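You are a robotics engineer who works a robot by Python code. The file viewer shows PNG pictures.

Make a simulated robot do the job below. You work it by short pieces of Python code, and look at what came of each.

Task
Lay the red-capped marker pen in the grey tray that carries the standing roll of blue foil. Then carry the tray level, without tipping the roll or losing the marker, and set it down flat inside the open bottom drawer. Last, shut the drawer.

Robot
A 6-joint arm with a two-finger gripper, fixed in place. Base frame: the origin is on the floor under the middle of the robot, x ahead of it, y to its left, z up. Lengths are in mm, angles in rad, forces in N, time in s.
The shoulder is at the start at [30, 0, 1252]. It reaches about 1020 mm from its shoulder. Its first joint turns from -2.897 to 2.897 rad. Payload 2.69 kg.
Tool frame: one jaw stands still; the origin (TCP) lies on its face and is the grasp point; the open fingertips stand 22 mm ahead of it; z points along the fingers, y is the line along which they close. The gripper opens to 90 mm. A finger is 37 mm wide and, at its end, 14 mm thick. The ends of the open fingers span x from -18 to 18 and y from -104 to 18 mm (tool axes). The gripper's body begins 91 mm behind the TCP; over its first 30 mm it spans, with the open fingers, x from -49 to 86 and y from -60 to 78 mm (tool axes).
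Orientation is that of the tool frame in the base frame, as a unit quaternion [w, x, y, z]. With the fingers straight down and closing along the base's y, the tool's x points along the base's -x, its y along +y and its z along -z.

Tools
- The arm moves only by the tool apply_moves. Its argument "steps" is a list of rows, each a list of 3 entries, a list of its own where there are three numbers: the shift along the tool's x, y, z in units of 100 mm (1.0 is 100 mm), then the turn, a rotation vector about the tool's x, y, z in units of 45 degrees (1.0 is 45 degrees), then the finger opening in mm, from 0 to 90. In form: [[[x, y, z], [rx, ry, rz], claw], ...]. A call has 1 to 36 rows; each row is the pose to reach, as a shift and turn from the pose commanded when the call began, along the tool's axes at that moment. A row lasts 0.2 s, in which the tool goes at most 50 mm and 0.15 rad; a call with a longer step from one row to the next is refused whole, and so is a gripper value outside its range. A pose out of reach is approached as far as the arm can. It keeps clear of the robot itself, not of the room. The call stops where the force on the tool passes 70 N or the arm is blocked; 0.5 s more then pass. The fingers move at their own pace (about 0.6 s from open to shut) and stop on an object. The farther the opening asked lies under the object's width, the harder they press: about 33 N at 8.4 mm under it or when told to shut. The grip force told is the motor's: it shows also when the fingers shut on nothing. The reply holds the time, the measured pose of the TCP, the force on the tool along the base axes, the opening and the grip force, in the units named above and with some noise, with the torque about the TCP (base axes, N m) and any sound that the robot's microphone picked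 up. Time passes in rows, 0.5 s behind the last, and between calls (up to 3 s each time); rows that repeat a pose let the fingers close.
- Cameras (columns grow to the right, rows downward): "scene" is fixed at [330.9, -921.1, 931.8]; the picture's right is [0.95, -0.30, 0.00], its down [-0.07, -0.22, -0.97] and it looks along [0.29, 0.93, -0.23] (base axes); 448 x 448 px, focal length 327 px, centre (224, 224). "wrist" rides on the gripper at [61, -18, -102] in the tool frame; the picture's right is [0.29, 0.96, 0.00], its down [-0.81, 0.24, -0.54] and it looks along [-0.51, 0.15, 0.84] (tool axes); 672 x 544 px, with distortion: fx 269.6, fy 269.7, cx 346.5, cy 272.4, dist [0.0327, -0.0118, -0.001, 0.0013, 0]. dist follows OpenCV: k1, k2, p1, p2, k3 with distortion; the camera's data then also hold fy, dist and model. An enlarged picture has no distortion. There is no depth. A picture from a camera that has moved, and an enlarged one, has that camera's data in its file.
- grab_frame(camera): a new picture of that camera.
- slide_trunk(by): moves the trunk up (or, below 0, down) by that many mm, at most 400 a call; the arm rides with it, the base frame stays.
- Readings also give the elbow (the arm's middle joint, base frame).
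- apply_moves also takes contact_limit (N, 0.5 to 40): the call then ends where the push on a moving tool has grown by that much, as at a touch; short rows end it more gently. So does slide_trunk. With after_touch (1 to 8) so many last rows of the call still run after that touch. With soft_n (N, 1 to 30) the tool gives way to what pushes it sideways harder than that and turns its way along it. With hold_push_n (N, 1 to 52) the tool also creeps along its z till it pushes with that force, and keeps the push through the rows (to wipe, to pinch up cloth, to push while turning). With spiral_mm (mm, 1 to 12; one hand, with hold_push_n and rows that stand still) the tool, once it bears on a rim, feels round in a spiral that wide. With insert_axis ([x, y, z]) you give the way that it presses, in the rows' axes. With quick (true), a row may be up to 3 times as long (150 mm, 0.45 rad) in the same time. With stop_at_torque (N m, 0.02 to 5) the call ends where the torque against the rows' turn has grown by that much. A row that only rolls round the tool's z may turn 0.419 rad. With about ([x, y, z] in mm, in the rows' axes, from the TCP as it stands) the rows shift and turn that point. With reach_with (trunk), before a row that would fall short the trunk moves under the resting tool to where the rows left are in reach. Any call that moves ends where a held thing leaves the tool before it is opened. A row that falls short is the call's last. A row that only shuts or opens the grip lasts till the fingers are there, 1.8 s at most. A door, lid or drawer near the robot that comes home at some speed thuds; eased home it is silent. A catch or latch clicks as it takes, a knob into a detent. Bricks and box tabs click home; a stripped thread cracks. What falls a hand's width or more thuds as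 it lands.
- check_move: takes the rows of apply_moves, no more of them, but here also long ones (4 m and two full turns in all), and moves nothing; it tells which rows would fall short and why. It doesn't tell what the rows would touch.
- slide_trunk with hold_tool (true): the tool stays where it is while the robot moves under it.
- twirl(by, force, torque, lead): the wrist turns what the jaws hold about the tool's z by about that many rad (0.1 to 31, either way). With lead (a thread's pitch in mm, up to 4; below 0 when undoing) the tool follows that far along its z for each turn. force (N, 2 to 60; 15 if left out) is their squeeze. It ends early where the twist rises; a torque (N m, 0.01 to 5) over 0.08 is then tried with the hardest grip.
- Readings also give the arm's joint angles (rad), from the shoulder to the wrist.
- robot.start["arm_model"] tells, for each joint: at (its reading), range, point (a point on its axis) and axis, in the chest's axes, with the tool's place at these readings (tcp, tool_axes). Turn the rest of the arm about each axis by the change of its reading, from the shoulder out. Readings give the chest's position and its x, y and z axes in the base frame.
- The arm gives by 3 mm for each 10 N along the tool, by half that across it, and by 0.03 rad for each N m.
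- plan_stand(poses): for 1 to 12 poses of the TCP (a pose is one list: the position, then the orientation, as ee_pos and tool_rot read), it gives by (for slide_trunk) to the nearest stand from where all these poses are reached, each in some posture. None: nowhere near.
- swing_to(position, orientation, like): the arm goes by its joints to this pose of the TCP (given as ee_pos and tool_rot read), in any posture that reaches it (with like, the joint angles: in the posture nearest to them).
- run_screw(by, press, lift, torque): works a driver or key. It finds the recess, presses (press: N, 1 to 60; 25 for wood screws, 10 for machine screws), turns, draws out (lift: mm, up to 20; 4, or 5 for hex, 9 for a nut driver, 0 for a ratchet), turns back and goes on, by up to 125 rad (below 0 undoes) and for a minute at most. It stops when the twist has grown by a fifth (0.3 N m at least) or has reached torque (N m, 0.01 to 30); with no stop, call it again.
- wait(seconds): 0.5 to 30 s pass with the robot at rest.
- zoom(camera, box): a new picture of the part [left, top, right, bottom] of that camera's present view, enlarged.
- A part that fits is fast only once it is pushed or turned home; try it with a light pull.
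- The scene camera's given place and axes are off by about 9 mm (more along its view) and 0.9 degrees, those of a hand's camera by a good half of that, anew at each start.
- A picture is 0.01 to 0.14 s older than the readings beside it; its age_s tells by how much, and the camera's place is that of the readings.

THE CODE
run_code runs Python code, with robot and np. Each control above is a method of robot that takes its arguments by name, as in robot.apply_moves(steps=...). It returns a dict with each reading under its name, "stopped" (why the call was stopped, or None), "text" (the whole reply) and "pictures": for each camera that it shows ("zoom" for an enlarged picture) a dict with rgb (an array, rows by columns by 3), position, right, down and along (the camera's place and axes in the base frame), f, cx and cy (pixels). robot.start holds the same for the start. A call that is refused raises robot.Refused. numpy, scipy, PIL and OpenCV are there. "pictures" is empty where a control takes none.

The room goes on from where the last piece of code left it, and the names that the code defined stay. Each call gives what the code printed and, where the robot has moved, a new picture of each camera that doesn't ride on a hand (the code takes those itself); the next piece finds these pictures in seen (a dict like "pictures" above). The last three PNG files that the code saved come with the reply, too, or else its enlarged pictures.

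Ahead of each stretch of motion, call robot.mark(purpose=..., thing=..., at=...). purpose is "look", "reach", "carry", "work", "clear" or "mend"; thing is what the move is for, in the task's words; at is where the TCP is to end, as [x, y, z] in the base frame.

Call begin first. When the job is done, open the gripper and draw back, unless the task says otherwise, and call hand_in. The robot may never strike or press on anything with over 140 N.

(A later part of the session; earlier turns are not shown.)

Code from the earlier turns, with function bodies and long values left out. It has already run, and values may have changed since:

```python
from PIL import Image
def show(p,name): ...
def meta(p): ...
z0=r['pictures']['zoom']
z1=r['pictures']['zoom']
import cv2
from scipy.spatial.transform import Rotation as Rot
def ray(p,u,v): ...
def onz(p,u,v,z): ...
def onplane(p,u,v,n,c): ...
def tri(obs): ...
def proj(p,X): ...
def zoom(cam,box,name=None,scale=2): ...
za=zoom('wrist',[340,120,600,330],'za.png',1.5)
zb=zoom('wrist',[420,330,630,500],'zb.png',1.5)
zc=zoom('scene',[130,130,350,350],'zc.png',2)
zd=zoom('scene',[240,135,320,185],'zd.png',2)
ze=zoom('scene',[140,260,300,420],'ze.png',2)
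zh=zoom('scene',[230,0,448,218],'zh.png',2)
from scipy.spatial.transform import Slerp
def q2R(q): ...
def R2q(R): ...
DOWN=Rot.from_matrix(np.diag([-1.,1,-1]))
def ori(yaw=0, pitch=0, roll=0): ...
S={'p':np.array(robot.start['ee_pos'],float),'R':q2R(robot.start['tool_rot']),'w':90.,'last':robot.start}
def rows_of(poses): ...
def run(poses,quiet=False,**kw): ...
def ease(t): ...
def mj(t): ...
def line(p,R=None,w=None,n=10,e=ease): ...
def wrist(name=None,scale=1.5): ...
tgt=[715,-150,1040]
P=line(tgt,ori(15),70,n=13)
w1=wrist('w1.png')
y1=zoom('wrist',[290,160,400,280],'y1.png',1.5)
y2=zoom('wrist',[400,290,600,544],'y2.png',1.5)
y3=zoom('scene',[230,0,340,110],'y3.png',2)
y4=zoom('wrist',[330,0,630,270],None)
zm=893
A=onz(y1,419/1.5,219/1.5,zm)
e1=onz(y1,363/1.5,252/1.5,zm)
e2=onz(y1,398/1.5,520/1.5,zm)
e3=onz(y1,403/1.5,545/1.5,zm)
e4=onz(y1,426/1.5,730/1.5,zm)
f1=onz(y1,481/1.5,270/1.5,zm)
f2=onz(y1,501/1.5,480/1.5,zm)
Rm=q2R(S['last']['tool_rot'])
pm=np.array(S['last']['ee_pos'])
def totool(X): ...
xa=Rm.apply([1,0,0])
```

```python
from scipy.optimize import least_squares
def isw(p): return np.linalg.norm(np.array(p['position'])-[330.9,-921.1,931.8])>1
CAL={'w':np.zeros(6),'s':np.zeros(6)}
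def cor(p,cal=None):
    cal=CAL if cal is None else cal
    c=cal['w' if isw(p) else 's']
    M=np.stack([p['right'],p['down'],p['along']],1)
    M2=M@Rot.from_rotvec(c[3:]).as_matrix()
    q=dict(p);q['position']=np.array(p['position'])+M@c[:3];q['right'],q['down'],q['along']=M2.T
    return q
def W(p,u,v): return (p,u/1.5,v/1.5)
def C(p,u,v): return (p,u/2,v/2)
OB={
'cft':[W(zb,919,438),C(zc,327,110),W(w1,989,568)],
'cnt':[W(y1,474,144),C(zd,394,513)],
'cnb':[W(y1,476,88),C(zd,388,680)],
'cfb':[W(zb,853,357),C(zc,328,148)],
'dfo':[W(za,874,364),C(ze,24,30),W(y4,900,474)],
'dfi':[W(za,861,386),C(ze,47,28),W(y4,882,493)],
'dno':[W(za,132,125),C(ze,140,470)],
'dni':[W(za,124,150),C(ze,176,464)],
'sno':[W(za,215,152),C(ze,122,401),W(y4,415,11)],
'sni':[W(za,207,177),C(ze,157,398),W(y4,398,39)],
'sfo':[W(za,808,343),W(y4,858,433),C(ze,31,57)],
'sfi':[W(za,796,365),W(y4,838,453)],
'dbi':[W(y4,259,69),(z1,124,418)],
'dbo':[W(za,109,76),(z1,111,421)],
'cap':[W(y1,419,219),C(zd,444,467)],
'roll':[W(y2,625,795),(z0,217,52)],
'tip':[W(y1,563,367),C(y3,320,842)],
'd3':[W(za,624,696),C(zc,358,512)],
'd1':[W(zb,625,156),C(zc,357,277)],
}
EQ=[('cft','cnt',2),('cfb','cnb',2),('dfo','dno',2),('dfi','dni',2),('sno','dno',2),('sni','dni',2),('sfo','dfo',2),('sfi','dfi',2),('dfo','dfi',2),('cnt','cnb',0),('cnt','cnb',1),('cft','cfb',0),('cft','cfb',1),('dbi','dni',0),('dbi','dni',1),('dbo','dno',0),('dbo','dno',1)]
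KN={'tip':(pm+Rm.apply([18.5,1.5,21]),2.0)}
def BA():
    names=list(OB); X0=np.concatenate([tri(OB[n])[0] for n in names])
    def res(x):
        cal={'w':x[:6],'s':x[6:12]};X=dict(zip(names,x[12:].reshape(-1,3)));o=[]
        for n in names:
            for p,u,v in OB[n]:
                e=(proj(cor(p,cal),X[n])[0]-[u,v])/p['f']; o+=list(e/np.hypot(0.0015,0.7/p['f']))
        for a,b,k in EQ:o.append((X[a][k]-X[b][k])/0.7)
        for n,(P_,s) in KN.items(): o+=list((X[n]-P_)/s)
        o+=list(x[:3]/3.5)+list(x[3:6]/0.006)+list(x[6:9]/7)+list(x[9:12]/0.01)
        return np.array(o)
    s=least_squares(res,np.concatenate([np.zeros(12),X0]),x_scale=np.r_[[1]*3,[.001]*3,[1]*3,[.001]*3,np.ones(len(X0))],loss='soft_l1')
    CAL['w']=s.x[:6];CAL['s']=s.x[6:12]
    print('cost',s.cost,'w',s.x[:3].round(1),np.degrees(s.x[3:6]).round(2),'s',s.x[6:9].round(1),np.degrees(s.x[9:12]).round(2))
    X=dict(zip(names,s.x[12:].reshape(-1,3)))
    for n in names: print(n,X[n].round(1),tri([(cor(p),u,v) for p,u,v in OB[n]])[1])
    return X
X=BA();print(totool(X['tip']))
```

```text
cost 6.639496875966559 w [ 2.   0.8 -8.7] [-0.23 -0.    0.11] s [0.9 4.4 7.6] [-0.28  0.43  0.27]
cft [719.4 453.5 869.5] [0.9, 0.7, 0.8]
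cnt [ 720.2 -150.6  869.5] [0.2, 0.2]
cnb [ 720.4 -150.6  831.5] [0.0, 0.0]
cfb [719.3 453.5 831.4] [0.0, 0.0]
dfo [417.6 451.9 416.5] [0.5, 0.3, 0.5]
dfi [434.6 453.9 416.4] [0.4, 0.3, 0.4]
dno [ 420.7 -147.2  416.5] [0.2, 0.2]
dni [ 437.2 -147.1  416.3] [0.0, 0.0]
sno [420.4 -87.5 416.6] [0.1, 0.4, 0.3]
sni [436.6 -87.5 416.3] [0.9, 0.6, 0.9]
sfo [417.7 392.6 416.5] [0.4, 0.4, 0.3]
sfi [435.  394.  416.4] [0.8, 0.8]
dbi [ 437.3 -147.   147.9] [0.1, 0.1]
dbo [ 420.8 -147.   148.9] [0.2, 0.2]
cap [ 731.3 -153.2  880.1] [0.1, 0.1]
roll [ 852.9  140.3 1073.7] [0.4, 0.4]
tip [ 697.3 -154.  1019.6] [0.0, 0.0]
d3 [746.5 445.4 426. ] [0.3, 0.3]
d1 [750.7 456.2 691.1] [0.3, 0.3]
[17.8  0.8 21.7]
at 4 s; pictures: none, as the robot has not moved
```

```python
def Z(p,u,v,z,s=1.5): return onz(cor(p),u/s,v/s,z)
def PL(p,u,v,n,c,s=1.5): return onplane(cor(p),u/s,v/s,n,c)
zm=880
A=X['cap']
e1=Z(y1,363,252,zm);e2=Z(y1,398,520,zm);e3=Z(y1,403,545,zm);e4=Z(y1,426,730,zm);f1=Z(y1,481,270,zm);f2=Z(y1,501,480,zm)
for a,b in((e1,e2),(e3,e4),(f1,f2)): print(a.round(1),b.round(1),np.degrees(np.arctan2(*(b-a)[[1,0]])))
for ang in (35,36.5,38):
    n=np.array([-np.sin(np.radians(ang)),np.cos(np.radians(ang)),0])
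    T=PL(zd,682,445,n,n@A,2);print(ang,'tail',T,np.linalg.norm(T-A),'rad',(A-e1)@n,(A-e3)@n, 'barrel dia',PL(zd,615,416,n,n@A,2)[2]-PL(zd,615,488,n,n@A,2)[2])
print('tray far corner tri',tri([(cor(y2),640/1.5,295/1.5),(cor(zb),450/1.5,548/1.5)]))
for zt in (892,894,896):
  print(zt,'tray top y2',[Z(y2,u,v,zt).round(0)[:2] for u,v in[(243,70),(440,175),(600,255),(640,295),(622,328),(556,368)]])
  print(zt,'tray top zb',[Z(zb,u,v,zt).round(0)[:2] for u,v in[(195,484),(400,516),(450,550),(435,578),(380,615),(340,629),(295,634)]])
print('tray bottom',[Z(y2,u,v,871).round(0) for u,v in[(245,43),(590,222)]],[Z(zb,u,v,871).round(0) for u,v in[(205,433),(385,463)]])
print('tray scene',[PL(zd,u,v,[1,0,0],802,2).round(1) for u,v in[(78,357),(78,425),(400,377),(400,460),(230,364),(230,443)]])
print('tray scene near side',[PL(zd,u,v,[0,1,0],10,2).round(1) for u,v in[(500,378),(720,377),(764,374),(740,460)]])
print('roll base',[Z(y2,u,v,873).round(0) for u,v in[(312,203),(350,180),(400,172),(445,185)]])
d=np.array([0.44,0.9,0]);print('roll sides',[PL(z0,u,v,d,d@X['roll'],1).round(1) for u,v in[(169,57),(267,55),(165,272),(259,276)]])
print('drawer floor corner',[Z(y4,u,v,z).round(0) for z in (180,190,200) for u,v in[(671,438),(308,122)]])
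print('drawer box top corner',[Z(y4,u,v,z).round(0) for z in (310,) for u,v in[(757,457),(333,78)]])
for yy in (410,418,425):
  print('drawer floor far edge',yy,PL(ze,145,318,[0,1,0],yy,2).round(0),PL(ze,628,238,[0,1,0],yy,2).round(0),PL(za,638,317,[0,1,0],yy).round(0),PL(y4,671,438,[0,1,0],yy).round(0),'top',PL(ze,90,170,[0,1,0],yy,2).round(0),PL(y4,757,457,[0,1,0],yy).round(0))
print('handles',[PL(zc,u,v,[0,1,0],152,2).round(0) for u,v in[(420,262),(420,412),(420,555),(59,715),(80,680),(80,745)]])
print('fixed prof',[totool(PL(w1,u,v,xa,xa@pm+18.5)) for u,v in [(529,323),(551,329),(564,405),(612,420),(626,470),(690,635),(535,450),(550,680)]])
print('moving prof',[totool(PL(w1,u,v,xa,xa@pm+17)) for u,v in [(245,288),(224,322),(250,255),(195,255),(160,295),(60,385)]])
print('pivot',totool(tri([(cor(w1),98/1.5,569/1.5),(cor(y3),460/2,410/2)])[0]))
print('printer',[Z(zh,u,v,869.5,2).round(0) for u,v in[(377,657),(440,661),(560,658)]])
y5=zoom('wrist',[0,140,260,400],'y5.png',1.5)
y6=zoom('scene',[255,40,320,105],'y6.png',2)
```

```text
[ 740.  -157.8  880. ] [ 775.3 -131.7  880. ] 36.52801278070202
[ 778.7 -128.8  880. ] [ 807.4 -107.7  880. ] 36.23371468986222
[ 733.1 -141.4  880. ] [ 760.6 -121.1  880. ] 36.468882172171824
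35 tail [837.55258793 -78.78614998 879.85087093] 129.6884410326634 rad 8.758108000165906 7.184514386503243 barrel dia 17.536370762993215
36.5 tail [842.14286939 -71.16632916 879.43292045] 137.86775432643145 rad 8.870649533840517 8.564905295621017 barrel dia 17.653625641285203
38 tail [847.35483712 -62.51451543 878.95836471] 147.25700496086768 rad 8.977111567423465 9.939426246475737 barrel dia 17.786074675781947
tray far corner tri (array([810. , 257.3, 897.7]), [2.3, 2.3])
892 tray top y2 [array([802.,  12.]), array([804., 121.]), array([803., 222.]), array([812., 263.]), array([834., 277.]), array([873., 276.])]
892 tray top zb [array([807., 136.]), array([805., 235.]), array([824., 273.]), array([848., 282.]), array([886., 278.]), array([904., 268.]), array([915., 250.])]
894 tray top y2 [array([801.,  10.]), array([803., 118.]), array([802., 219.]), array([811., 259.]), array([832., 273.]), array([872., 273.])]
894 tray top zb [array([804., 133.]), array([802., 231.]), array([821., 270.]), array([845., 278.]), array([883., 274.]), array([900., 264.]), array([911., 246.])]
896 tray top y2 [array([800.,   9.]), array([801., 116.]), array([801., 216.]), array([810., 256.]), array([831., 270.]), array([870., 269.])]
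896 tray top zb [array([801., 131.]), array([799., 228.]), array([818., 266.]), array([841., 275.]), array([879., 271.]), array([896., 261.]), array([907., 243.])]
tray bottom [array([802.,  19., 871.]), array([801., 230., 871.])] [array([803., 147., 871.]), array([801., 236., 871.])]
tray scene [array([802. , 244.3, 894.9]), array([802. , 243.5, 872.7]), array([802. ,   9.6, 894.8]), array([802. ,   7.9, 872.6]), array([802. , 122.1, 895.6]), array([802. , 120.7, 872.2])]
tray scene near side [array([832.8,  10. , 894.2]), array([902.1,  10. , 893.6]), array([916.2,  10. , 894.3]), array([910. ,  10. , 870.5])]
roll base [array([859., 106., 873.]), array([838., 110., 873.]), array([822., 126., 873.]), array([818., 150., 873.])]
roll sides [array([ 817.1,  157.8, 1070.5]), array([ 888.7,  122.7, 1070.5]), array([817.8, 157.4, 897. ]), array([889.2, 122.5, 893.7])]
drawer floor corner [array([449., 411., 180.]), array([450., -88., 180.]), array([452., 405., 190.]), array([452., -89., 190.]), array([454., 399., 200.]), array([454., -90., 200.])]
drawer box top corner [array([445., 414., 310.]), array([ 447., -101.,  310.])]
drawer floor far edge 410 [493. 410. 181.] [906. 410. 183.] [471. 410. 184.] [450. 410. 182.] top [457. 410. 313.] [447. 410. 316.]
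drawer floor far edge 418 [494. 418. 176.] [910. 418. 178.] [472. 418. 172.] [447. 418. 168.] top [458. 418. 309.] [444. 418. 305.]
drawer floor far edge 425 [495. 425. 172.] [913. 425. 174.] [474. 425. 161.] [445. 425. 157.] top [459. 425. 306.] [442. 425. 295.]
handles [array([715., 152., 753.]), array([716., 152., 620.]), array([716., 152., 486.]), array([391., 152., 382.]), array([410., 152., 411.]), array([407., 152., 351.])]
fixed prof [array([18.5, -0. , 17.8]), array([18.5,  7.7, 18. ]), array([ 18.5,   7.6, -30.2]), array([ 18.5,  19.7, -31.5]), array([ 18.5,  18.9, -49.7]), array([ 18.5,  20.2, -82.1]), array([ 18.5,  -0.3, -50.1]), array([ 18.5,  -0. , -90.1])]
moving prof [array([ 17. , -73.8, -10.3]), array([ 17. , -68. , -29.1]), array([ 17. , -84.2,  12. ]), array([ 17. , -92. ,   1.2]), array([ 17. , -83. , -24.7]), array([ 17. , -73.4, -58.9])]
pivot [ 15.8 -49.2 -84.3]
printer [array([1013.,   76.,  870.]), array([1021.,    3.,  870.]), array([1141.,    7.,  870.])]
at 4 s; pictures: y5.png, y6.png
```

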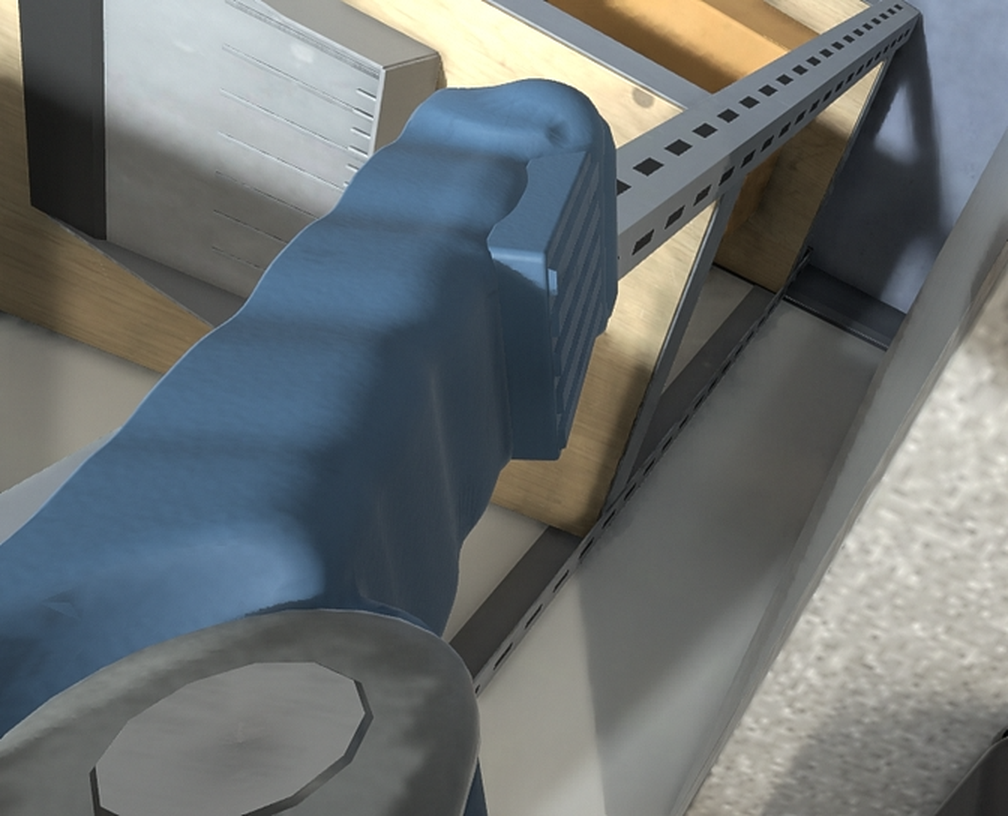

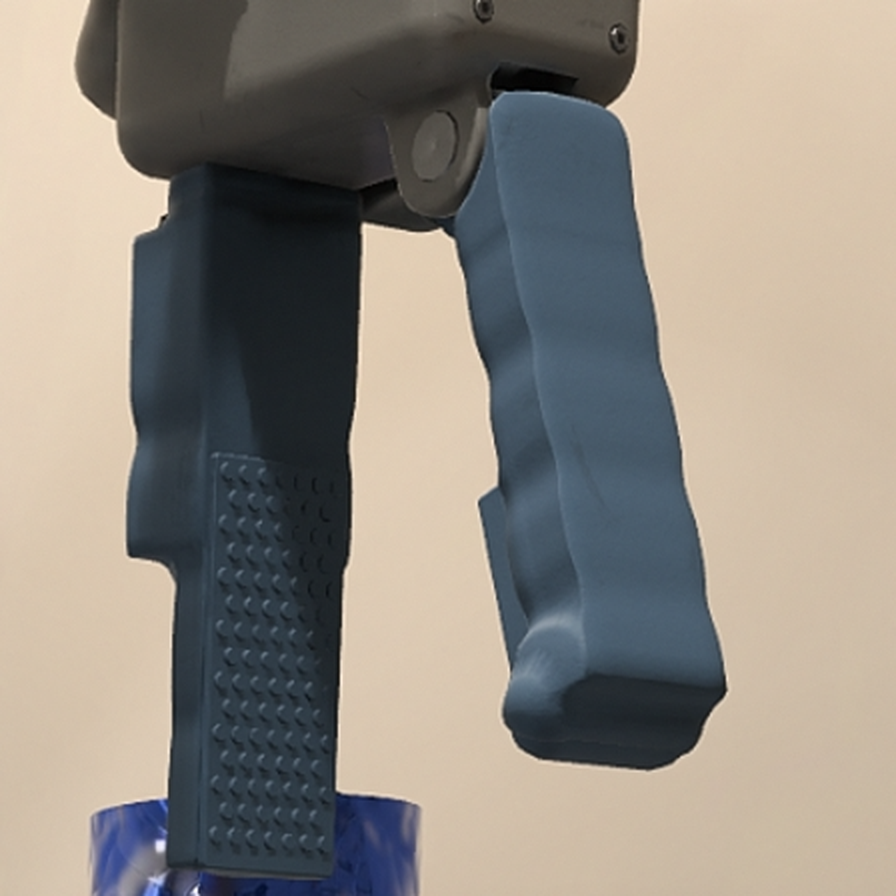

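```python
def rrect(cx,cy,hx,hy,r,yaw,n=16):
    pts=[]
    for k,(sx,sy) in enumerate([(1,1),(-1,1),(-1,-1),(1,-1)]):
        for a in np.linspace(k*np.pi/2,(k+1)*np.pi/2,n): pts.append([sx*(hx-r)+r*np.cos(a),sy*(hy-r)+r*np.sin(a)])
    c,s=np.cos(yaw),np.sin(yaw);return np.array(pts)@np.array([[c,s],[-s,c]])+[cx,cy]
def sdf(P,cx,cy,hx,hy,r,yaw):
    c,s=np.cos(yaw),np.sin(yaw);q=np.abs((np.atleast_2d(P)[:,:2]-[cx,cy])@np.array([[c,-s],[s,c]]))-[hx-r,hy-r]
    return np.linalg.norm(np.maximum(q,0),axis=1)+np.minimum(q.max(1),0)-r
def at(P,z): return np.c_[P,np.full(len(P),z)]
def circ(c,r,z,n=48): a=np.linspace(0,2*np.pi,n);return np.c_[c[0]+r*np.cos(a),c[1]+r*np.sin(a),np.full(n,z)]
def overlay(p,curves,name,s=1.5,raw=False):
    im=cv2.resize(np.asarray(p['rgb']).astype(np.uint8),None,fx=s,fy=s,interpolation=cv2.INTER_CUBIC)
    for c in curves:
        c=np.array(c,float);c=np.vstack([c,c[:1]]);cc=np.vstack([np.linspace(a,b,6) for a,b in zip(c[:-1],c[1:])])
        uv=proj(p if raw else cor(p),cc)*s
        cv2.polylines(im,[np.round(np.clip(uv,-1e4,1e4)*16).astype(np.int32)],False,(0,255,0),1,cv2.LINE_AA,4)
    Image.fromarray(im).save(name)
top=[(y2,u,v) for u,v in[(243,70),(440,175),(600,255),(640,295),(622,328),(556,368)]]+[(zb,u,v) for u,v in[(195,484),(400,516),(450,550),(435,578),(380,615),(340,629),(295,634)]]
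def rs(x):
    o=list(sdf(np.array([Z(p,u,v,x[6]) for p,u,v in top]),*x[:6]))
    uv=proj(cor(zd),at(rrect(*x[:6],n=60),x[6]))*2
    o+=[(uv[:,0].min()-74)/3,(uv[:,0].max()-765)/3,(x[6]-894.7)/1]
    return o
s=least_squares(rs,[858,130,57,145,33,0,894.5],x_scale=[1,1,1,1,1,.01,1]);TR=s.x;print(TR.round(3),np.round(s.fun,1))
cur=[at(rrect(*TR[:6]),TR[6]),circ(X['roll'],40,873),circ(X['roll'],40,1070.5)]
overlay(zd,cur,'o1.png',2);overlay(y2,cur,'o2.png');overlay(zb,cur,'o3.png')
def mk(cx,cy,a,L=138,r=9):
    d=np.array([np.cos(a),np.sin(a)]);n=np.array([-d[1],d[0]])
    return np.array([[cx,cy]+d*t+n*r for t in np.linspace(-L/2+3,L/2-3,40)]+[[cx,cy]+d*L/2+n*r*.7,[cx,cy]+d*L/2-n*r*.7]+[[cx,cy]+d*t-n*r for t in np.linspace(L/2-3,-L/2+3,40)]+[[cx,cy]-d*L/2-n*r*.7,[cx,cy]-d*L/2+n*r*.7])
def clear(x):
    P=mk(x[0],x[1],np.radians(x[2]));return min((-sdf(P,*TR[:6])-2.5).min(),(np.linalg.norm(P-X['roll'][:2],axis=1)-40).min())
from scipy.optimize import differential_evolution
for b in ([(820,900),(10,90),(20,85)],[(820,900),(10,90),(95,160)],[(820,900),(180,260),(20,85)],[(820,900),(180,260),(95,160)]):
    s=differential_evolution(lambda x:-clear(x),b,seed=0,maxiter=80);print(s.x.round(1),-s.fun)
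```

```text
[ 8.55691e+02  1.22613e+02  5.44720e+01  1.51090e+02  3.94380e+01
 -1.00000e-03  8.94954e+02] [ 0.7 -0.8  0.1 -1.3 -0.9 -2.4 -1.3  0.8  0.4  2.8  0.3 -0.  -0.   1.6
  0.   0.3]
[860.3  45.1  60.1] 6.651721153482235
[850.8  43.6 121. ] 5.4134746928201025
[851.2 211.   49.8] -2.072865808416381
[860.5 209.1 128. ] -0.5682072361198678
at 4 s; pictures: o1.png, o2.png, o3.png
```

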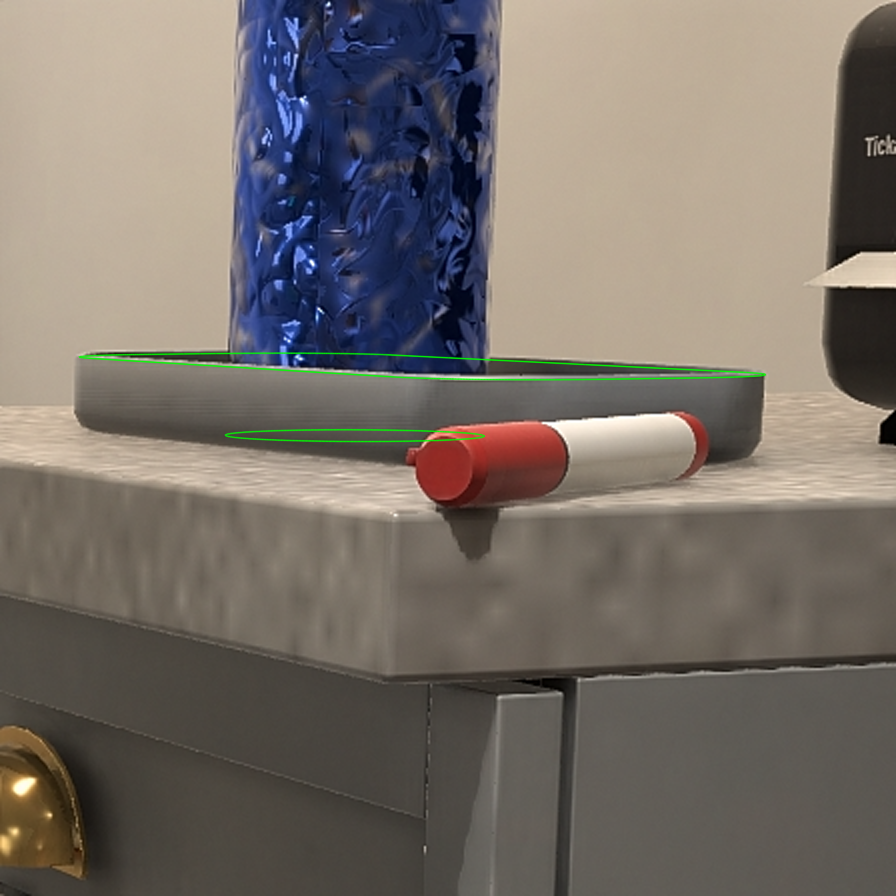

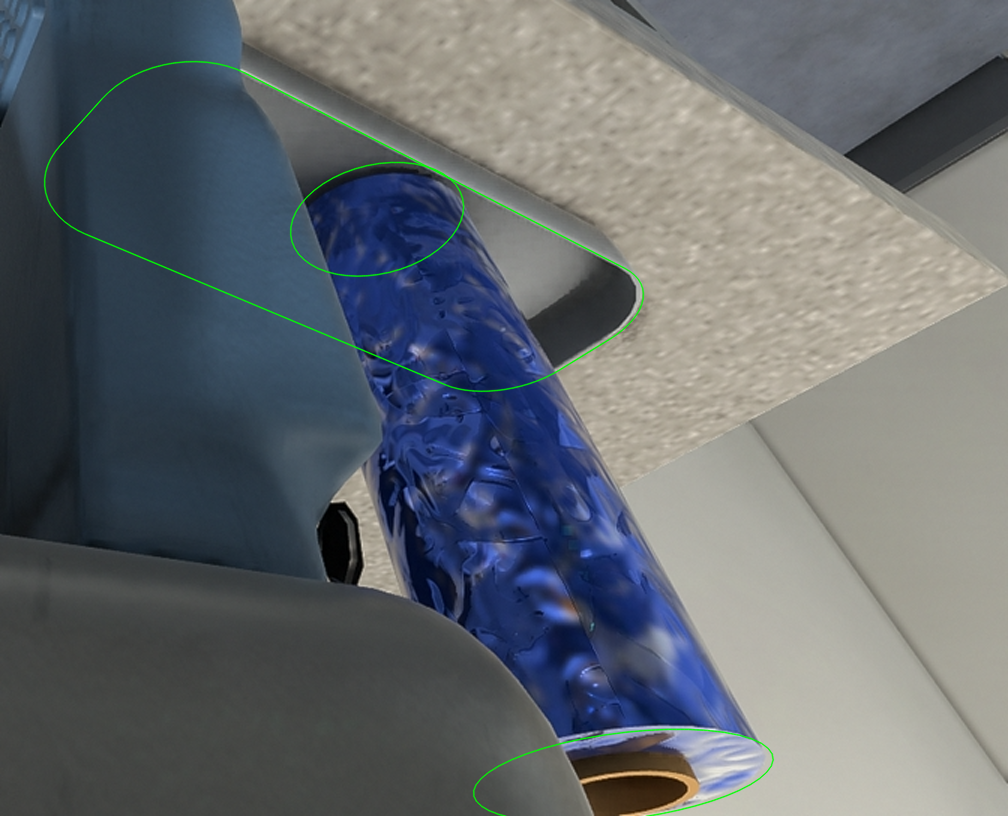

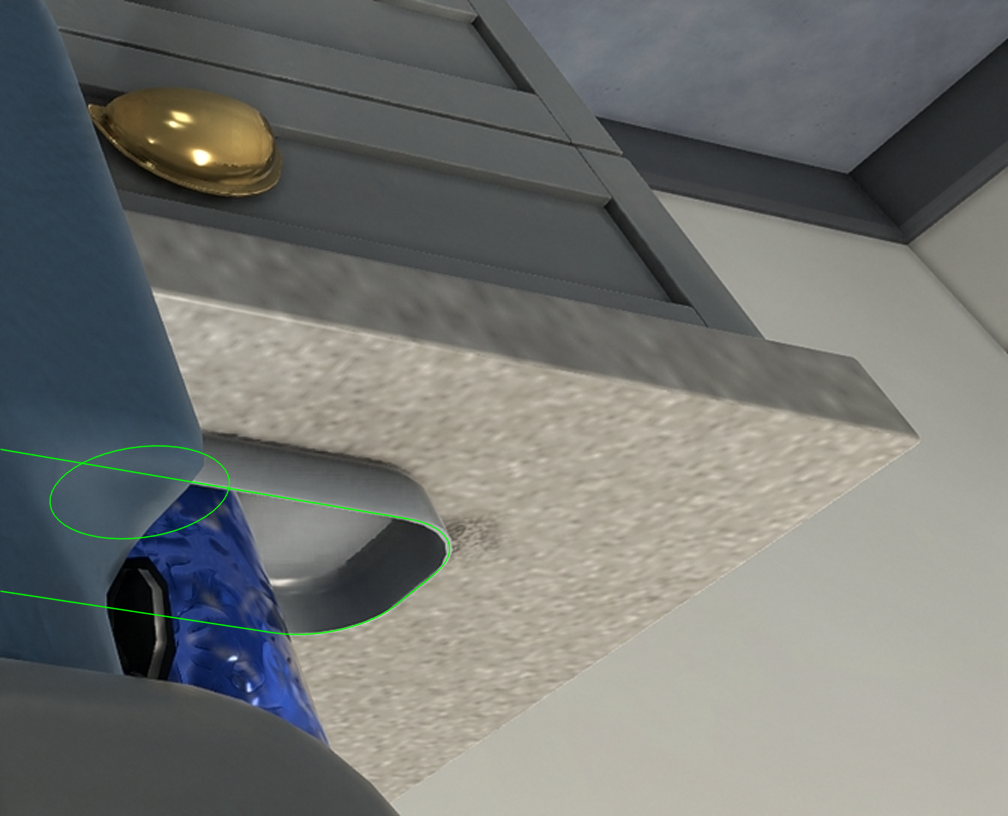

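```python
def T2(a,b):
    P_,e=tri([(cor(a[0]),a[1],a[2]),(cor(b[0]),b[1],b[2])]);return totool(P_),e
print('pad up',T2(W(y5,546,250),C(y6,479,497)))
print('pad low',T2(W(y5,590,150),C(y6,511,675)))
print('pivot',T2(W(y5,238,740),C(y6,435,146)))
print('dimple',T2(W(y5,553,130),C(y6,535,690)))
print('fixed tip',T2(W(y1,655,395),C(y6,168,862)),T2(W(y1,563,367),C(y6,198,868)))
for xx in (18.5,):
    print([totool(PL(y6,u,v,xa,xa@pm+xx,2)) for u,v in[(168,862),(198,868),(128,553),(435,146),(479,497),(503,715),(520,752),(545,765),(585,700),(580,640),(492,100)]])
    print([totool(PL(y5,u,v,xa,xa@pm+xx)) for u,v in[(606,130),(585,97),(540,80),(480,88),(435,93),(400,140),(335,205)]])
print([totool(PL(y6,u,v,xa,xa@pm-18.5,2)) for u,v in[(333,878),(665,768),(700,738),(727,690),(615,110)]])
for nm,p,R in [('pick0',[786,-100,892],ori(36.4)),('pick15',[781,-104,896],ori(36.4,15))]+[('place%d'%k,[845,40,900],ori(60,k)) for k in(0,10,15,20,25)]+[('placeB%d'%k,[850,40,900],ori(-59,0,k)) for k in(-20,-10,10,20)]:
    print(nm,R.apply([0,0,1]).round(2),robot.plan_stand(poses=[list(p)+R2q(R)])['text'])
```

```text
pad up (array([ 16.4, -63.3, -29.1]), [0.5, 0.5])
pad low (array([ 16.3, -72.4,  -1.2]), [0.4, 0.4])
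pivot (array([ 15.7, -49.4, -83.8]), [0.1, 0.1])
dimple (array([ 16.4, -78.2,   1.7]), [0.3, 0.3])
fixed tip (array([18.5,  7.8, 19.4]), [0.0, 0.0]) (array([17.9,  0.6, 21.1]), [0.2, 0.2])
[array([18.5,  7.8, 19.4]), array([18.5, -0.3, 21.2]), array([ 18.5,  21. , -33. ]), array([ 18.5, -52.4, -82.8]), array([ 18.5, -66. , -28.7]), array([ 18.5, -73.7,   4.9]), array([ 18.5, -77.9,  11. ]), array([ 18.5, -83.6,  13.5]), array([ 18.5, -91.7,   4.8]), array([ 18.5, -90. ,  -4.2]), array([ 18.5, -64.9, -86.8])]
[array([ 18.5, -71.6,   2. ]), array([ 18.5, -78.8,  11.5]), array([ 18.5, -85.5,  13.1]), array([ 18.5, -88.2,   4.4]), array([ 18.5, -90.2,  -1.2]), array([ 18.5, -84.4, -16.5]), array([ 18.5, -79.1, -33.5])]
[array([-18.5,   5.6,  20.1]), array([-18.5, -73.9,  10.2]), array([-18.5, -81.3,   6.4]), array([-18.5, -86.6,  -0.3]), array([-18.5, -54.9, -92.7])]
pick0 [ 0.  0. -1.] by: None
pick15 [ 0.21  0.15 -0.97] by: -100.0
place0 [ 0.  0. -1.] by: None
place10 [ 0.09  0.15 -0.98] by: None
place15 [ 0.13  0.22 -0.97] by: None
place20 [ 0.17  0.3  -0.94] by: None
place25 [ 0.21  0.37 -0.91] by: None
placeB-20 [ 0.29  0.18 -0.94] by: None
placeB-10 [ 0.15  0.09 -0.98] by: None
placeB10 [-0.15 -0.09 -0.98] by: None
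placeB20 [-0.29 -0.18 -0.94] by: None
at 4 s; pictures: scene
```

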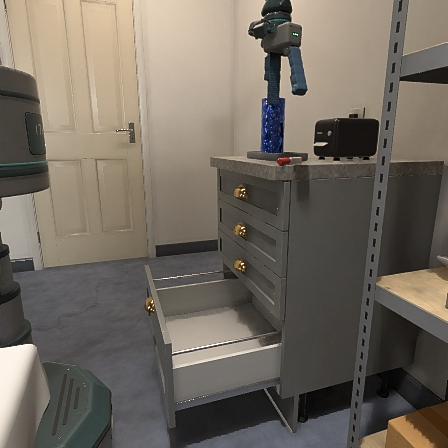

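```python
AM=robot.start['arm_model'];q0=np.array(AM['at']);JP=np.array(AM['point']);JA=np.array(AM['axis']);JR=np.array(AM['range']);IDX=[0,1,3,4,5,6]
def fk(q,chest=(4,-1,1251)):
    R=np.eye(3);t=np.zeros(3);pts=[]
    for i in range(7):
        pts.append(R@JP[i]+t)
        if i==2: continue
        Ri=Rot.from_rotvec(JA[i]/np.linalg.norm(JA[i])*(q[i]-q0[i])).as_matrix()
        t=t+R@(JP[i]-Ri@JP[i]);R=R@Ri
    return R@np.array(AM['tcp'])+t+chest,Rot.from_matrix(R@np.array(AM['tool_axes']).T),np.array(pts)+chest
qn=np.array(S['last']['joint angles']);print(fk(qn)[0],R2q(fk(qn)[1]))
def ik(p,R,cz=1251,qi=None):
    qi=np.array(S['last']['joint angles']) if qi is None else np.array(qi)
    def full(x): q=np.zeros(7);q[IDX]=x;return q
    def f(x):
        a,b,_=fk(full(x),(4,-1,cz));return np.r_[a-p,(b*R.inv()).as_rotvec()*300]
    s=least_squares(f,np.clip(qi[IDX],JR[IDX,0]+1e-3,JR[IDX,1]-1e-3),bounds=(JR[IDX,0],JR[IDX,1]));return full(s.x),float(np.linalg.norm(s.fun))
for nm,p,R in [('pick0',[786,-100,892],ori(36.4)),('pick15',[781,-104,896],ori(36.4,15))]+[('place%d'%k,[845,40,900],ori(60,k)) for k in(0,15,20,25,30,40)]+[('placeB%d'%k,[850,40,900],ori(-59,0,k)) for k in(-30,-20,-10)]:
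    q,e=ik(np.array(p,float),R)
    print(nm,q.round(2),round(e,1),robot.check_move(steps=rows_of([(p,R,40)]))['text'])
```

```text
[ 711.94349269 -148.69286362 1045.97393035] [0.0016183537444569545, -0.1310191010385291, 0.991378521064847, -6.37611948942881e-05]
pick0 [ 0.13  1.46  0.    0.57  0.    1.12 -0.77] 0.0 every row is in reach
pick15 [ 0.2   1.28  0.    0.98  0.29  0.73 -1.04] 0.0 every row is in reach
place0 [-0.05  1.62  0.    0.2   0.    1.26 -1.  ] 30.4 would fall short: row 1 (row 1: the arm is stretched; short by 68.0 mm and 0.209 rad; no clear posture reaches the last pose from here; it does with the tool turned by [0.14, -0.506, 0.0] rad about the base axes; with reach_with the robot looks for a place from which the rows are in reach)
place15 [ 0.02  1.63  0.    0.2   0.25  1.18 -1.14] 6.8 would fall short: row 1 (row 1: the arm is stretched; short by 15.0 mm and 0.035 rad; the last pose is in reach with the trunk moved by -50.0 mm; with reach_with the robot looks for a place from which the rows are in reach)
place20 [ 0.04  1.64  0.    0.2   0.34  1.16 -1.2 ] 0.2 every row is in reach
place25 [ 0.06  1.52  0.    0.47  0.47  1.   -1.34] 0.0 every row is in reach
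place30 [ 0.08  1.49  0.    0.57  0.6   0.94 -1.46] 0.0 every row is in reach
place40 [ 0.13  1.47  0.    0.68  0.86  0.89 -1.7 ] 0.0 every row is in reach
placeB-30 [0.03 1.32 0.   0.94 0.59 0.51 0.53] 0.0 every row is in reach
placeB-20 [0.   1.41 0.   0.7  0.26 0.75 0.86] 0.0 every row is in reach
placeB-10 [-0.02  1.63  0.    0.2   0.1   1.15  1.02] 6.6 would fall short: row 1 (row 1: the arm is stretched; short by 13.0 mm and 0.052 rad; the last pose is in reach with the trunk moved by -50.0 mm; with reach_with the robot looks for a place from which the rows are in reach)
at 4 s; pictures: scene
```

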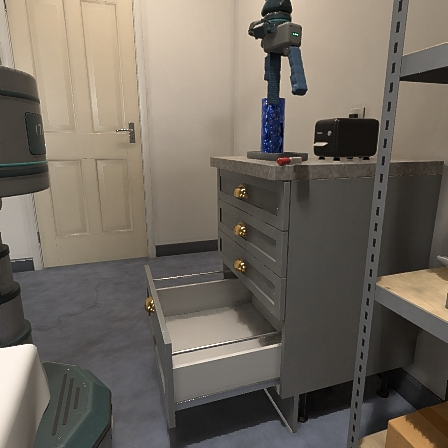

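```python
Rp=ori(36.4,2,-5)
P=line([777,-107,1045],Rp,28,n=6)
print(ik(P[-1][0],Rp),robot.check_move(steps=rows_of(P))['text'])
robot.mark(purpose='reach',thing='red-capped marker pen',at=[778,-106,892])
r=run(P)
w2=wrist('w2.png'); last2=r
def trunk(by,**kw):
    r=robot.slide_trunk(by=by,**kw);S['last']=r
    if r['stopped']: S['p']=np.array(r['ee_pos'],float)
    elif not kw.get('hold_tool'): S['p']=S['p']+[0,0,by]
    print(r['text'],r['stopped']);return r
r=trunk(-115)
w3=wrist('w3.png')
x1=zoom('scene',[255,105,325,175],'x1.png',2)
```

```text
(array([ 0.17008593,  1.213649  ,  0.        ,  0.66683298,  0.08963828,
        1.30338729, -0.82944644]), 4.0332551782438116e-13) every row is in reach
t: 5.4
ee_pos: [776.2, -107.1, 1047.8]
tool_rot: [0.004, -0.311, 0.949, 0.046]
contact_force: [0.3, -0.5, -0.4]
ft_torque: [-0.03, 0.02, 0.0]
width: 28.1
gripper_force: 0.0
joint angles: [0.168, 1.178, 0.0, 0.717, 0.089, 1.279, -0.829]
elbow: [411.5, -66.0, 1372.4]
joints allow a turn about the tool's z of: [3.84, -2.094]
trunk travel left (down, up): [-321.0, 219.0]
chest position: [5.5, -1.0, 1251.1]
chest axes: [[1.0, 0.0, -0.0044], [0.0, 1.0, 0.0006], [0.0044, -0.0006, 1.0]] 
stopped: None cmd [ 777. -107. 1045.] rot err deg [-0.06 -0.15 -0.03]
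t: 7.3
ee_pos: [777.1, -106.0, 933.8]
tool_rot: [0.003, -0.31, 0.949, 0.047]
contact_force: [0.1, 0.1, 0.3]
ft_torque: [0.02, 0.0, -0.01]
width: 28.1
gripper_force: 0.0
joint angles: [0.168, 1.178, 0.0, 0.714, 0.089, 1.283, -0.826]
elbow: [412.6, -65.4, 1256.8]
trunk travel left (down, up): [-206.0, 334.0]
chest position: [5.6, -1.2, 1135.7]
chest axes: [[1.0, 0.0, -0.0043], [0.0, 1.0, 0.0007], [0.0043, -0.0007, 1.0]] None
at 7 s; pictures: scene, w2.png, w3.png, x1.png
```

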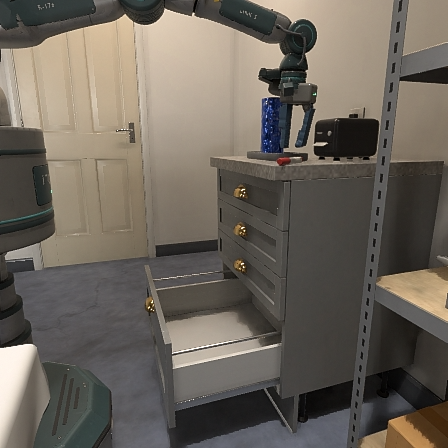

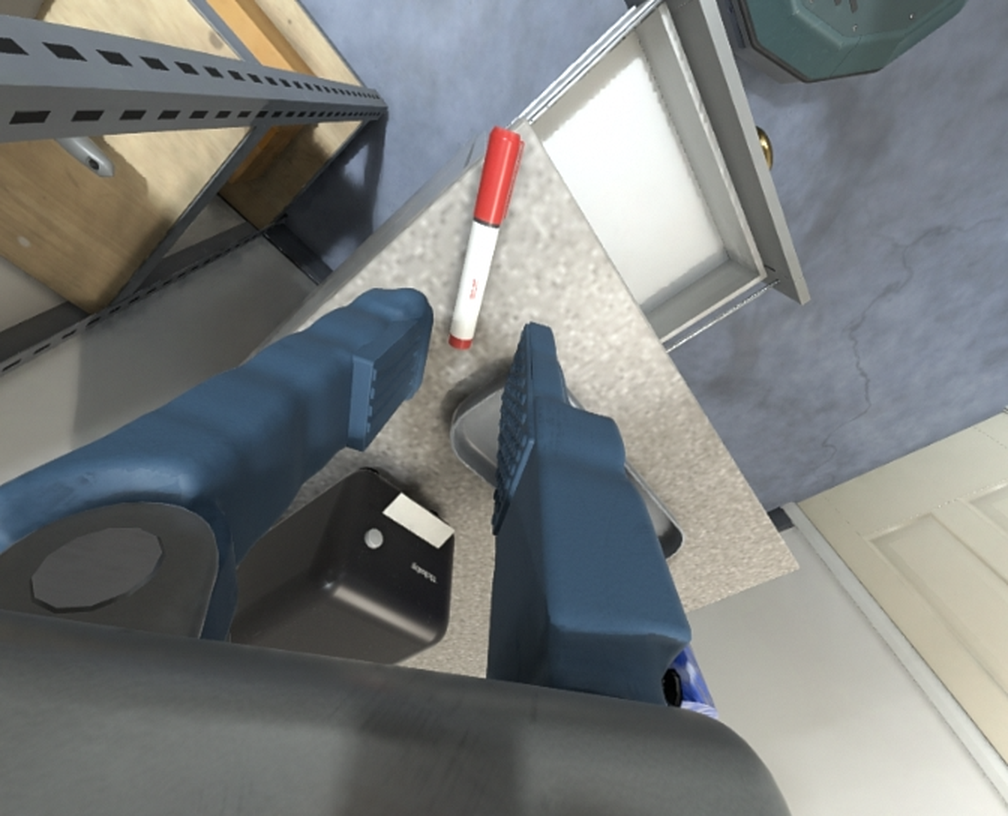

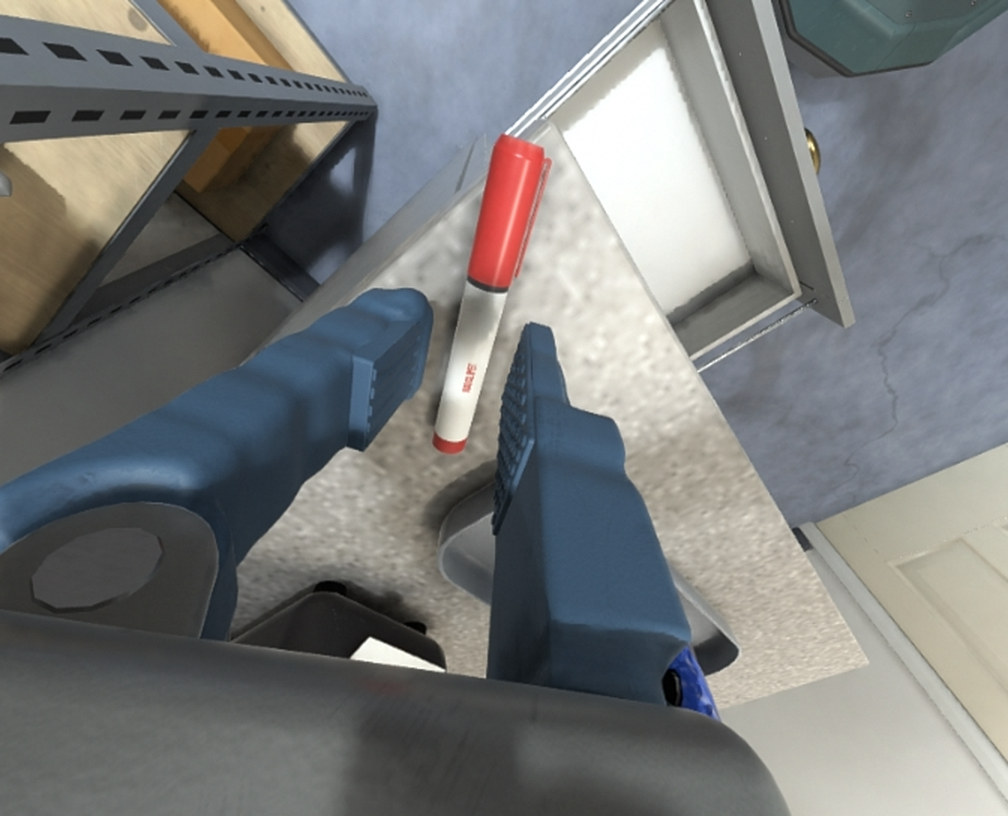

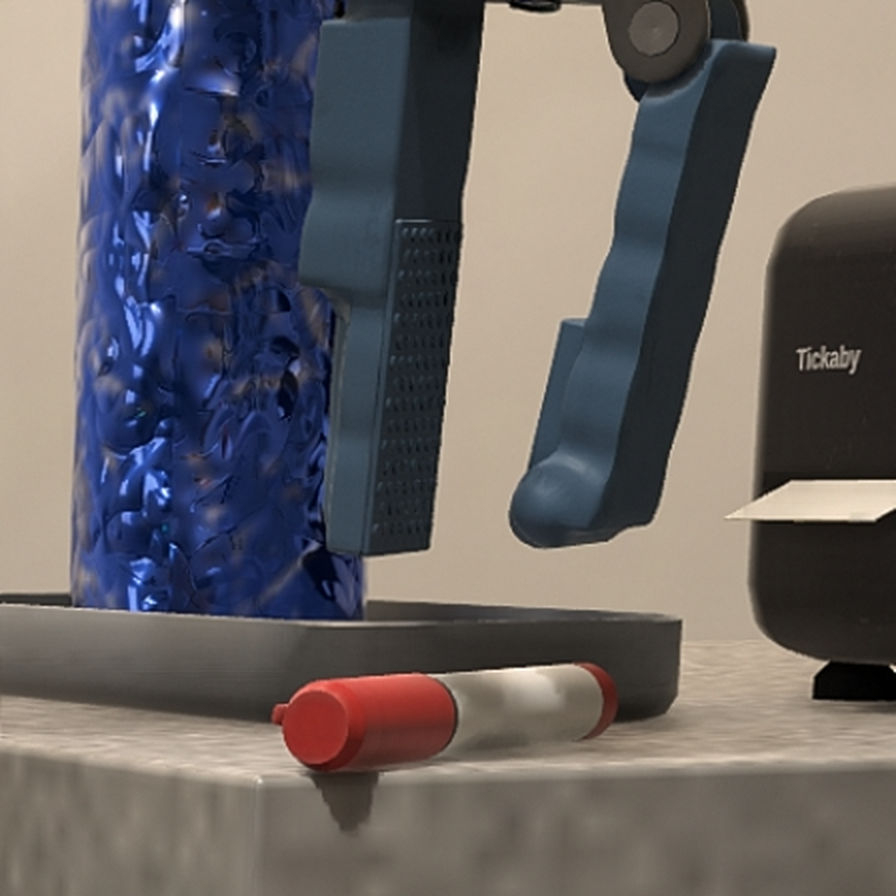

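```python
x2=zoom('wrist',[260,70,400,320],'x2.png',1.5)
x3=zoom('scene',[245,50,335,140],'x3.png',2)
OB['cft']+=[W(w2,800,569),W(w3,870,664)]
OB['cnt']+=[W(w2,528,121),W(w3,553,121)]
OB['dfo']+=[W(w2,810,301),W(w3,855,323)]
OB['dfi']+=[W(w2,802,306),W(w3,845,329)]
OB['tail']=[W(w2,459.5,347),W(w3,448,451)]
OB['paper']=[W(w2,400,492),W(w3,367,637)]
X=BA()
zm=X['cnt'][2]+9
for p,a,b in[(w2,(507,129),(459.5,347)),(w3,(521,140),(448,451))]:
    A=Z(p,*a,zm);B=Z(p,*b,zm);print(A,B,np.linalg.norm(A-B),np.degrees(np.arctan2(*(B-A)[[1,0]])))
print('clip end',Z(w3,517,277,zm),'cap rim',Z(w3,467,280,zm),Z(w3,509,288,zm))
top+=[(w2,u,v) for u,v in[(500,389),(464,411),(451,435),(462,460),(492,482),(628,470),(675,522),(683,540),(668,560)]]+[(w3,u,v) for u,v in[(490,513),(450,538),(439,560),(455,585),(489,604),(676,582),(730,635),(739,654),(706,676)]]
s=least_squares(rs,TR,x_scale=[1,1,1,1,1,.01,1]);TR=s.x;np.set_printoptions(suppress=True);print(TR.round(3),np.round(s.fun,1))
Rm=q2R(S['last']['tool_rot']);pm=np.array(S['last']['ee_pos']);xa=Rm.apply([1,0,0])
print([totool(PL(x1,u,v,xa,xa@pm+18,2)) for u,v in[(328,550),(362,555),(372,556),(560,322),(528,465),(514,490),(509,515),(514,534),(530,546),(548,548),(588,535),(610,480),(714,42)]],totool(PL(x1,654,28,xa,xa@pm+24,2)))
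overlay(w2,[at(rrect(*TR[:6]),TR[6])],'o1.png')
```

```text
cost 10.755068971472559 w [ 2.2  1.5 -8.4] [-0.15 -0.05  0.1 ] s [0.6 5.  6.8] [-0.3   0.46  0.29]
cft [719.6 452.8 868.5] [0.7, 0.6, 1.5, 0.6, 0.9]
cnt [ 720.7 -150.4  868.6] [0.4, 0.4, 1.3, 0.8]
cnb [ 720.9 -150.4  830.6] [0.0, 0.0]
cfb [719.5 452.8 830.5] [0.0, 0.0]
dfo [417.9 451.9 415.5] [1.0, 0.9, 0.4, 1.8, 0.5]
dfi [434.6 453.5 415.4] [0.4, 0.3, 0.3, 0.5, 0.6]
dno [ 420.5 -147.7  415.5] [0.2, 0.2]
dni [ 437.  -147.7  415.4] [0.1, 0.1]
sno [420.1 -87.9 415.7] [0.2, 0.3, 0.2]
sni [436.3 -87.9 415.4] [0.9, 0.7, 1.0]
sfo [417.7 392.3 415.5] [0.5, 0.5, 0.3]
sfi [435.  393.8 415.4] [0.7, 0.7]
dbi [ 436.9 -147.6  147. ] [0.1, 0.1]
dbo [ 420.5 -147.6  147.7] [0.2, 0.2]
cap [ 731.9 -152.9  879.4] [0.0, 0.0]
roll [ 853.6  140.9 1073.2] [0.3, 0.3]
tip [ 697.9 -153.5 1019.2] [0.0, 0.0]
d3 [746.4 444.6 425. ] [0.4, 0.4]
d1 [750.8 455.5 690.2] [0.3, 0.3]
tail [840.5 -73.1 884.5] [0.2, 0.2]
paper [954.1 -16.6 917.1] [0.2, 0.2]
[ 732.59536716 -153.55832697  877.62931212] [842.8891573  -70.41321442 877.62931212] 138.1225176595229 37.01085974475139
[ 732.97884657 -153.94804811  877.62931212] [845.13190153 -69.03026901 877.62931212] 140.67457817809782 37.13153966826847
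clip end [ 761.23747762 -119.0158214   877.62931212] cap rim [ 777.5593099  -130.44675832  877.62931212] [ 766.46172747 -117.51858832  877.62931212]
[854.91  120.821  53.504 151.885  36.923  -0.009 893.7  ] [-0.9 -1.6  0.2 -0.9  0.7 -0.2 -2.1  0.9  0.5  3.9  1.3  0.9  1.3 -0.7
  1.1 -0.3  0.1 -2.6 -0.6  2.  -2.  -2.1  0.2 -0.4 -0.4  0.9 -0.4  1.6
  2.8 -1.6 -3.9  1.7 -0.4 -1. ]
[array([18. ,  8.6, 21.3]), array([18. ,  0.8, 21.5]), array([18. , -1.5, 21.5]), array([ 18. , -37.1, -27.6]), array([ 18. , -33.8,   0.5]), array([ 18. , -31.4,   5.6]), array([ 18. , -30.9,  10.6]), array([ 18. , -32.4,  14.2]), array([ 18. , -36.2,  16.3]), array([ 18. , -40.1,  16.3]), array([ 18. , -48.3,  13. ]), array([ 18. , -51.6,   1.9]), array([ 18. , -62. , -81.1])] [ 24.  -52.  -83.1]
at 7 s; pictures: x2.png, x3.png, o1.png
```

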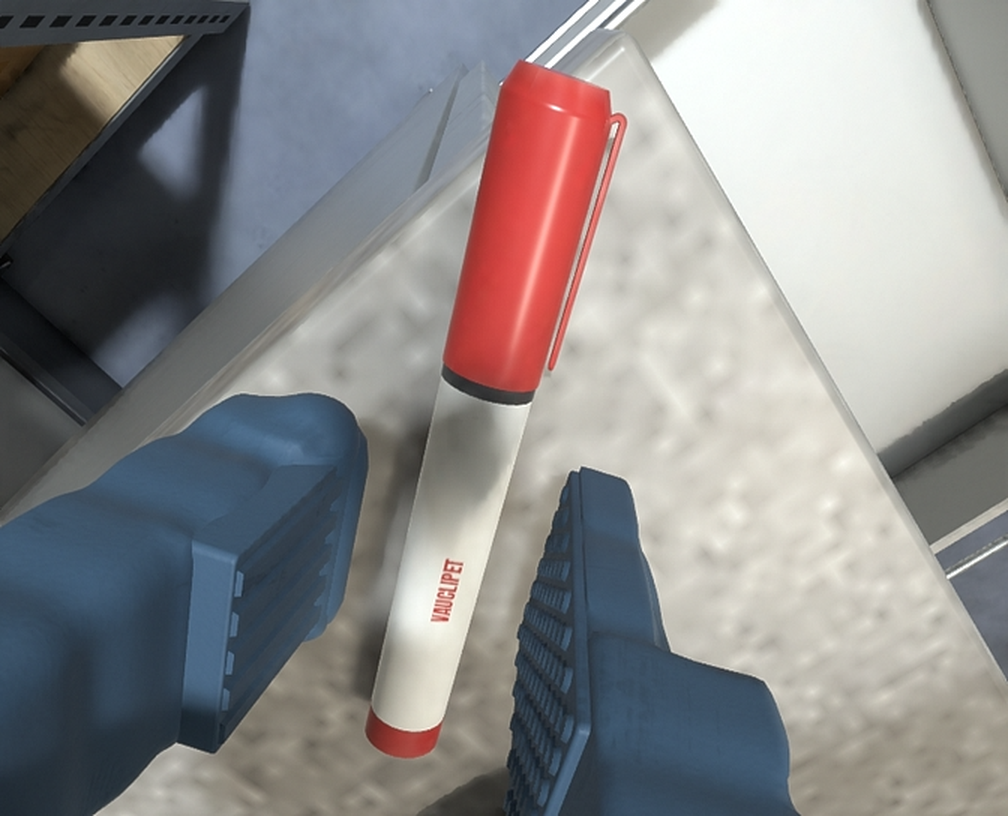

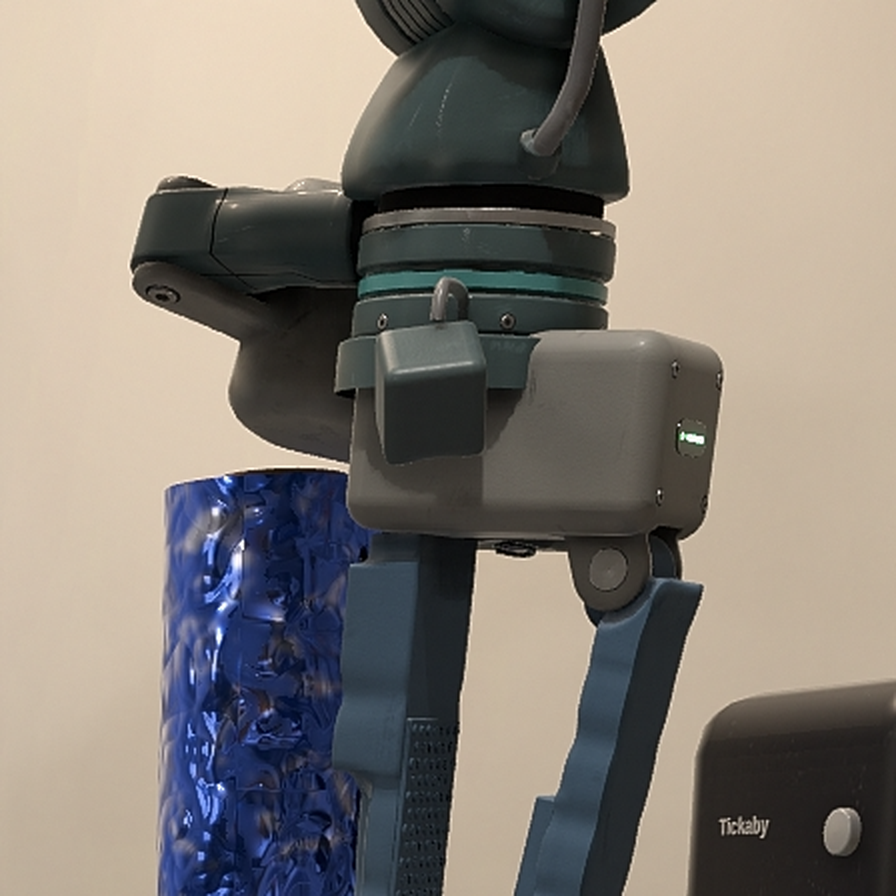

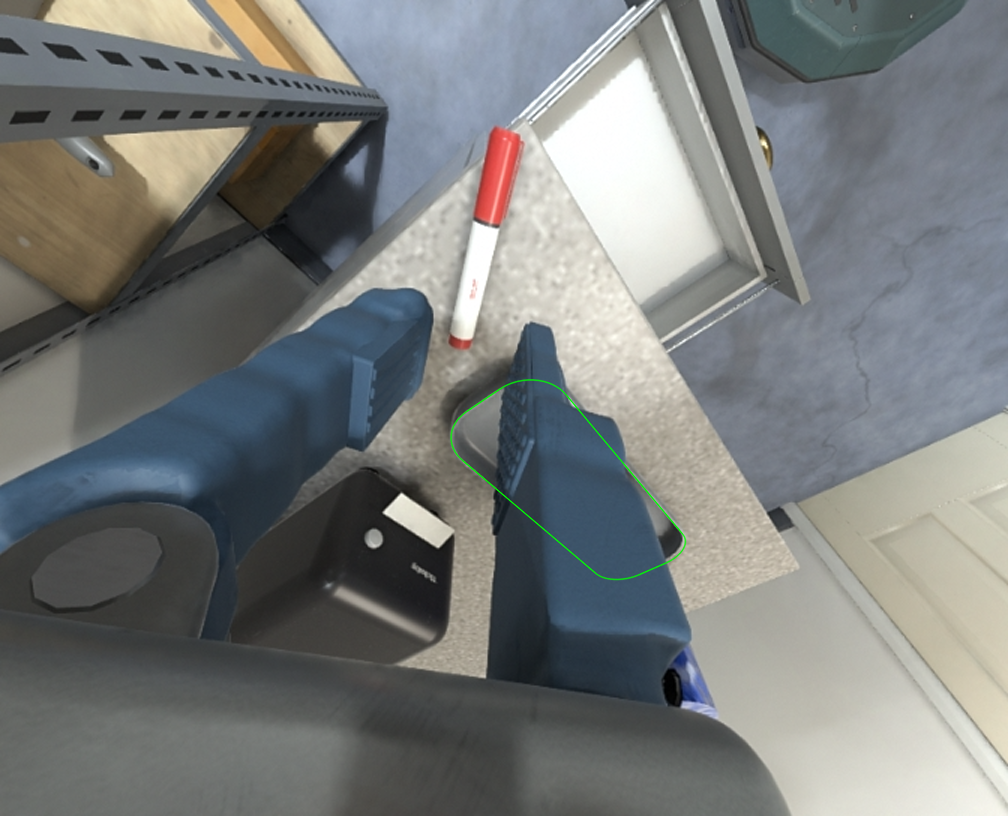

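```python
S['p']=np.array([777.1,-106.3,933.3])
Rp=ori(36.9,1.5,-6)
tg=np.array([779.2,-105.8,896.0])
P=line(tg,Rp,28,n=7,e=lambda t:1-(1-t)**1.3)+[(tg-[0,0,1.0*k],Rp,28) for k in range(1,10)]
r=run(P,contact_limit=2.5)
x1=zoom('scene',[255,105,325,175],'x1.png',2)
x2=zoom('wrist',[240,100,420,340],'x2.png',1.5)
```

```text
t: 10.5
ee_pos: [779.2, -106.7, 891.9]
tool_rot: [-0.004, -0.313, 0.948, 0.057]
contact_force: [-1.0, -0.3, 2.0]
ft_torque: [0.01, 0.01, -0.01]
width: 28.1
gripper_force: 0.0
joint angles: [0.171, 1.271, 0.0, 0.634, 0.101, 1.295, -0.841]
elbow: [422.5, -69.2, 1219.8]
joints allow a turn about the tool's z of: [3.84, -2.094]
trunk travel left (down, up): [-205.0, 335.0]
chest position: [5.6, -1.2, 1135.6]
chest axes: [[1.0, 0.0, -0.0043], [0.0, 1.0, 0.0006], [0.0043, -0.0006, 1.0]]
stopped in row 12: the force on the tool changed by as much as was asked; the commanded pose now lies on the row's line, as far along as the tool got 
stopped: stopped in row 12: the force on the tool changed by as much as was asked; the commanded pose now lies on the row's line, as far along as the tool got cmd [ 779.2 -106.7  891.9] rot err deg [0. 0. 0.]
at 10 s; pictures: scene, x1.png, x2.png
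```

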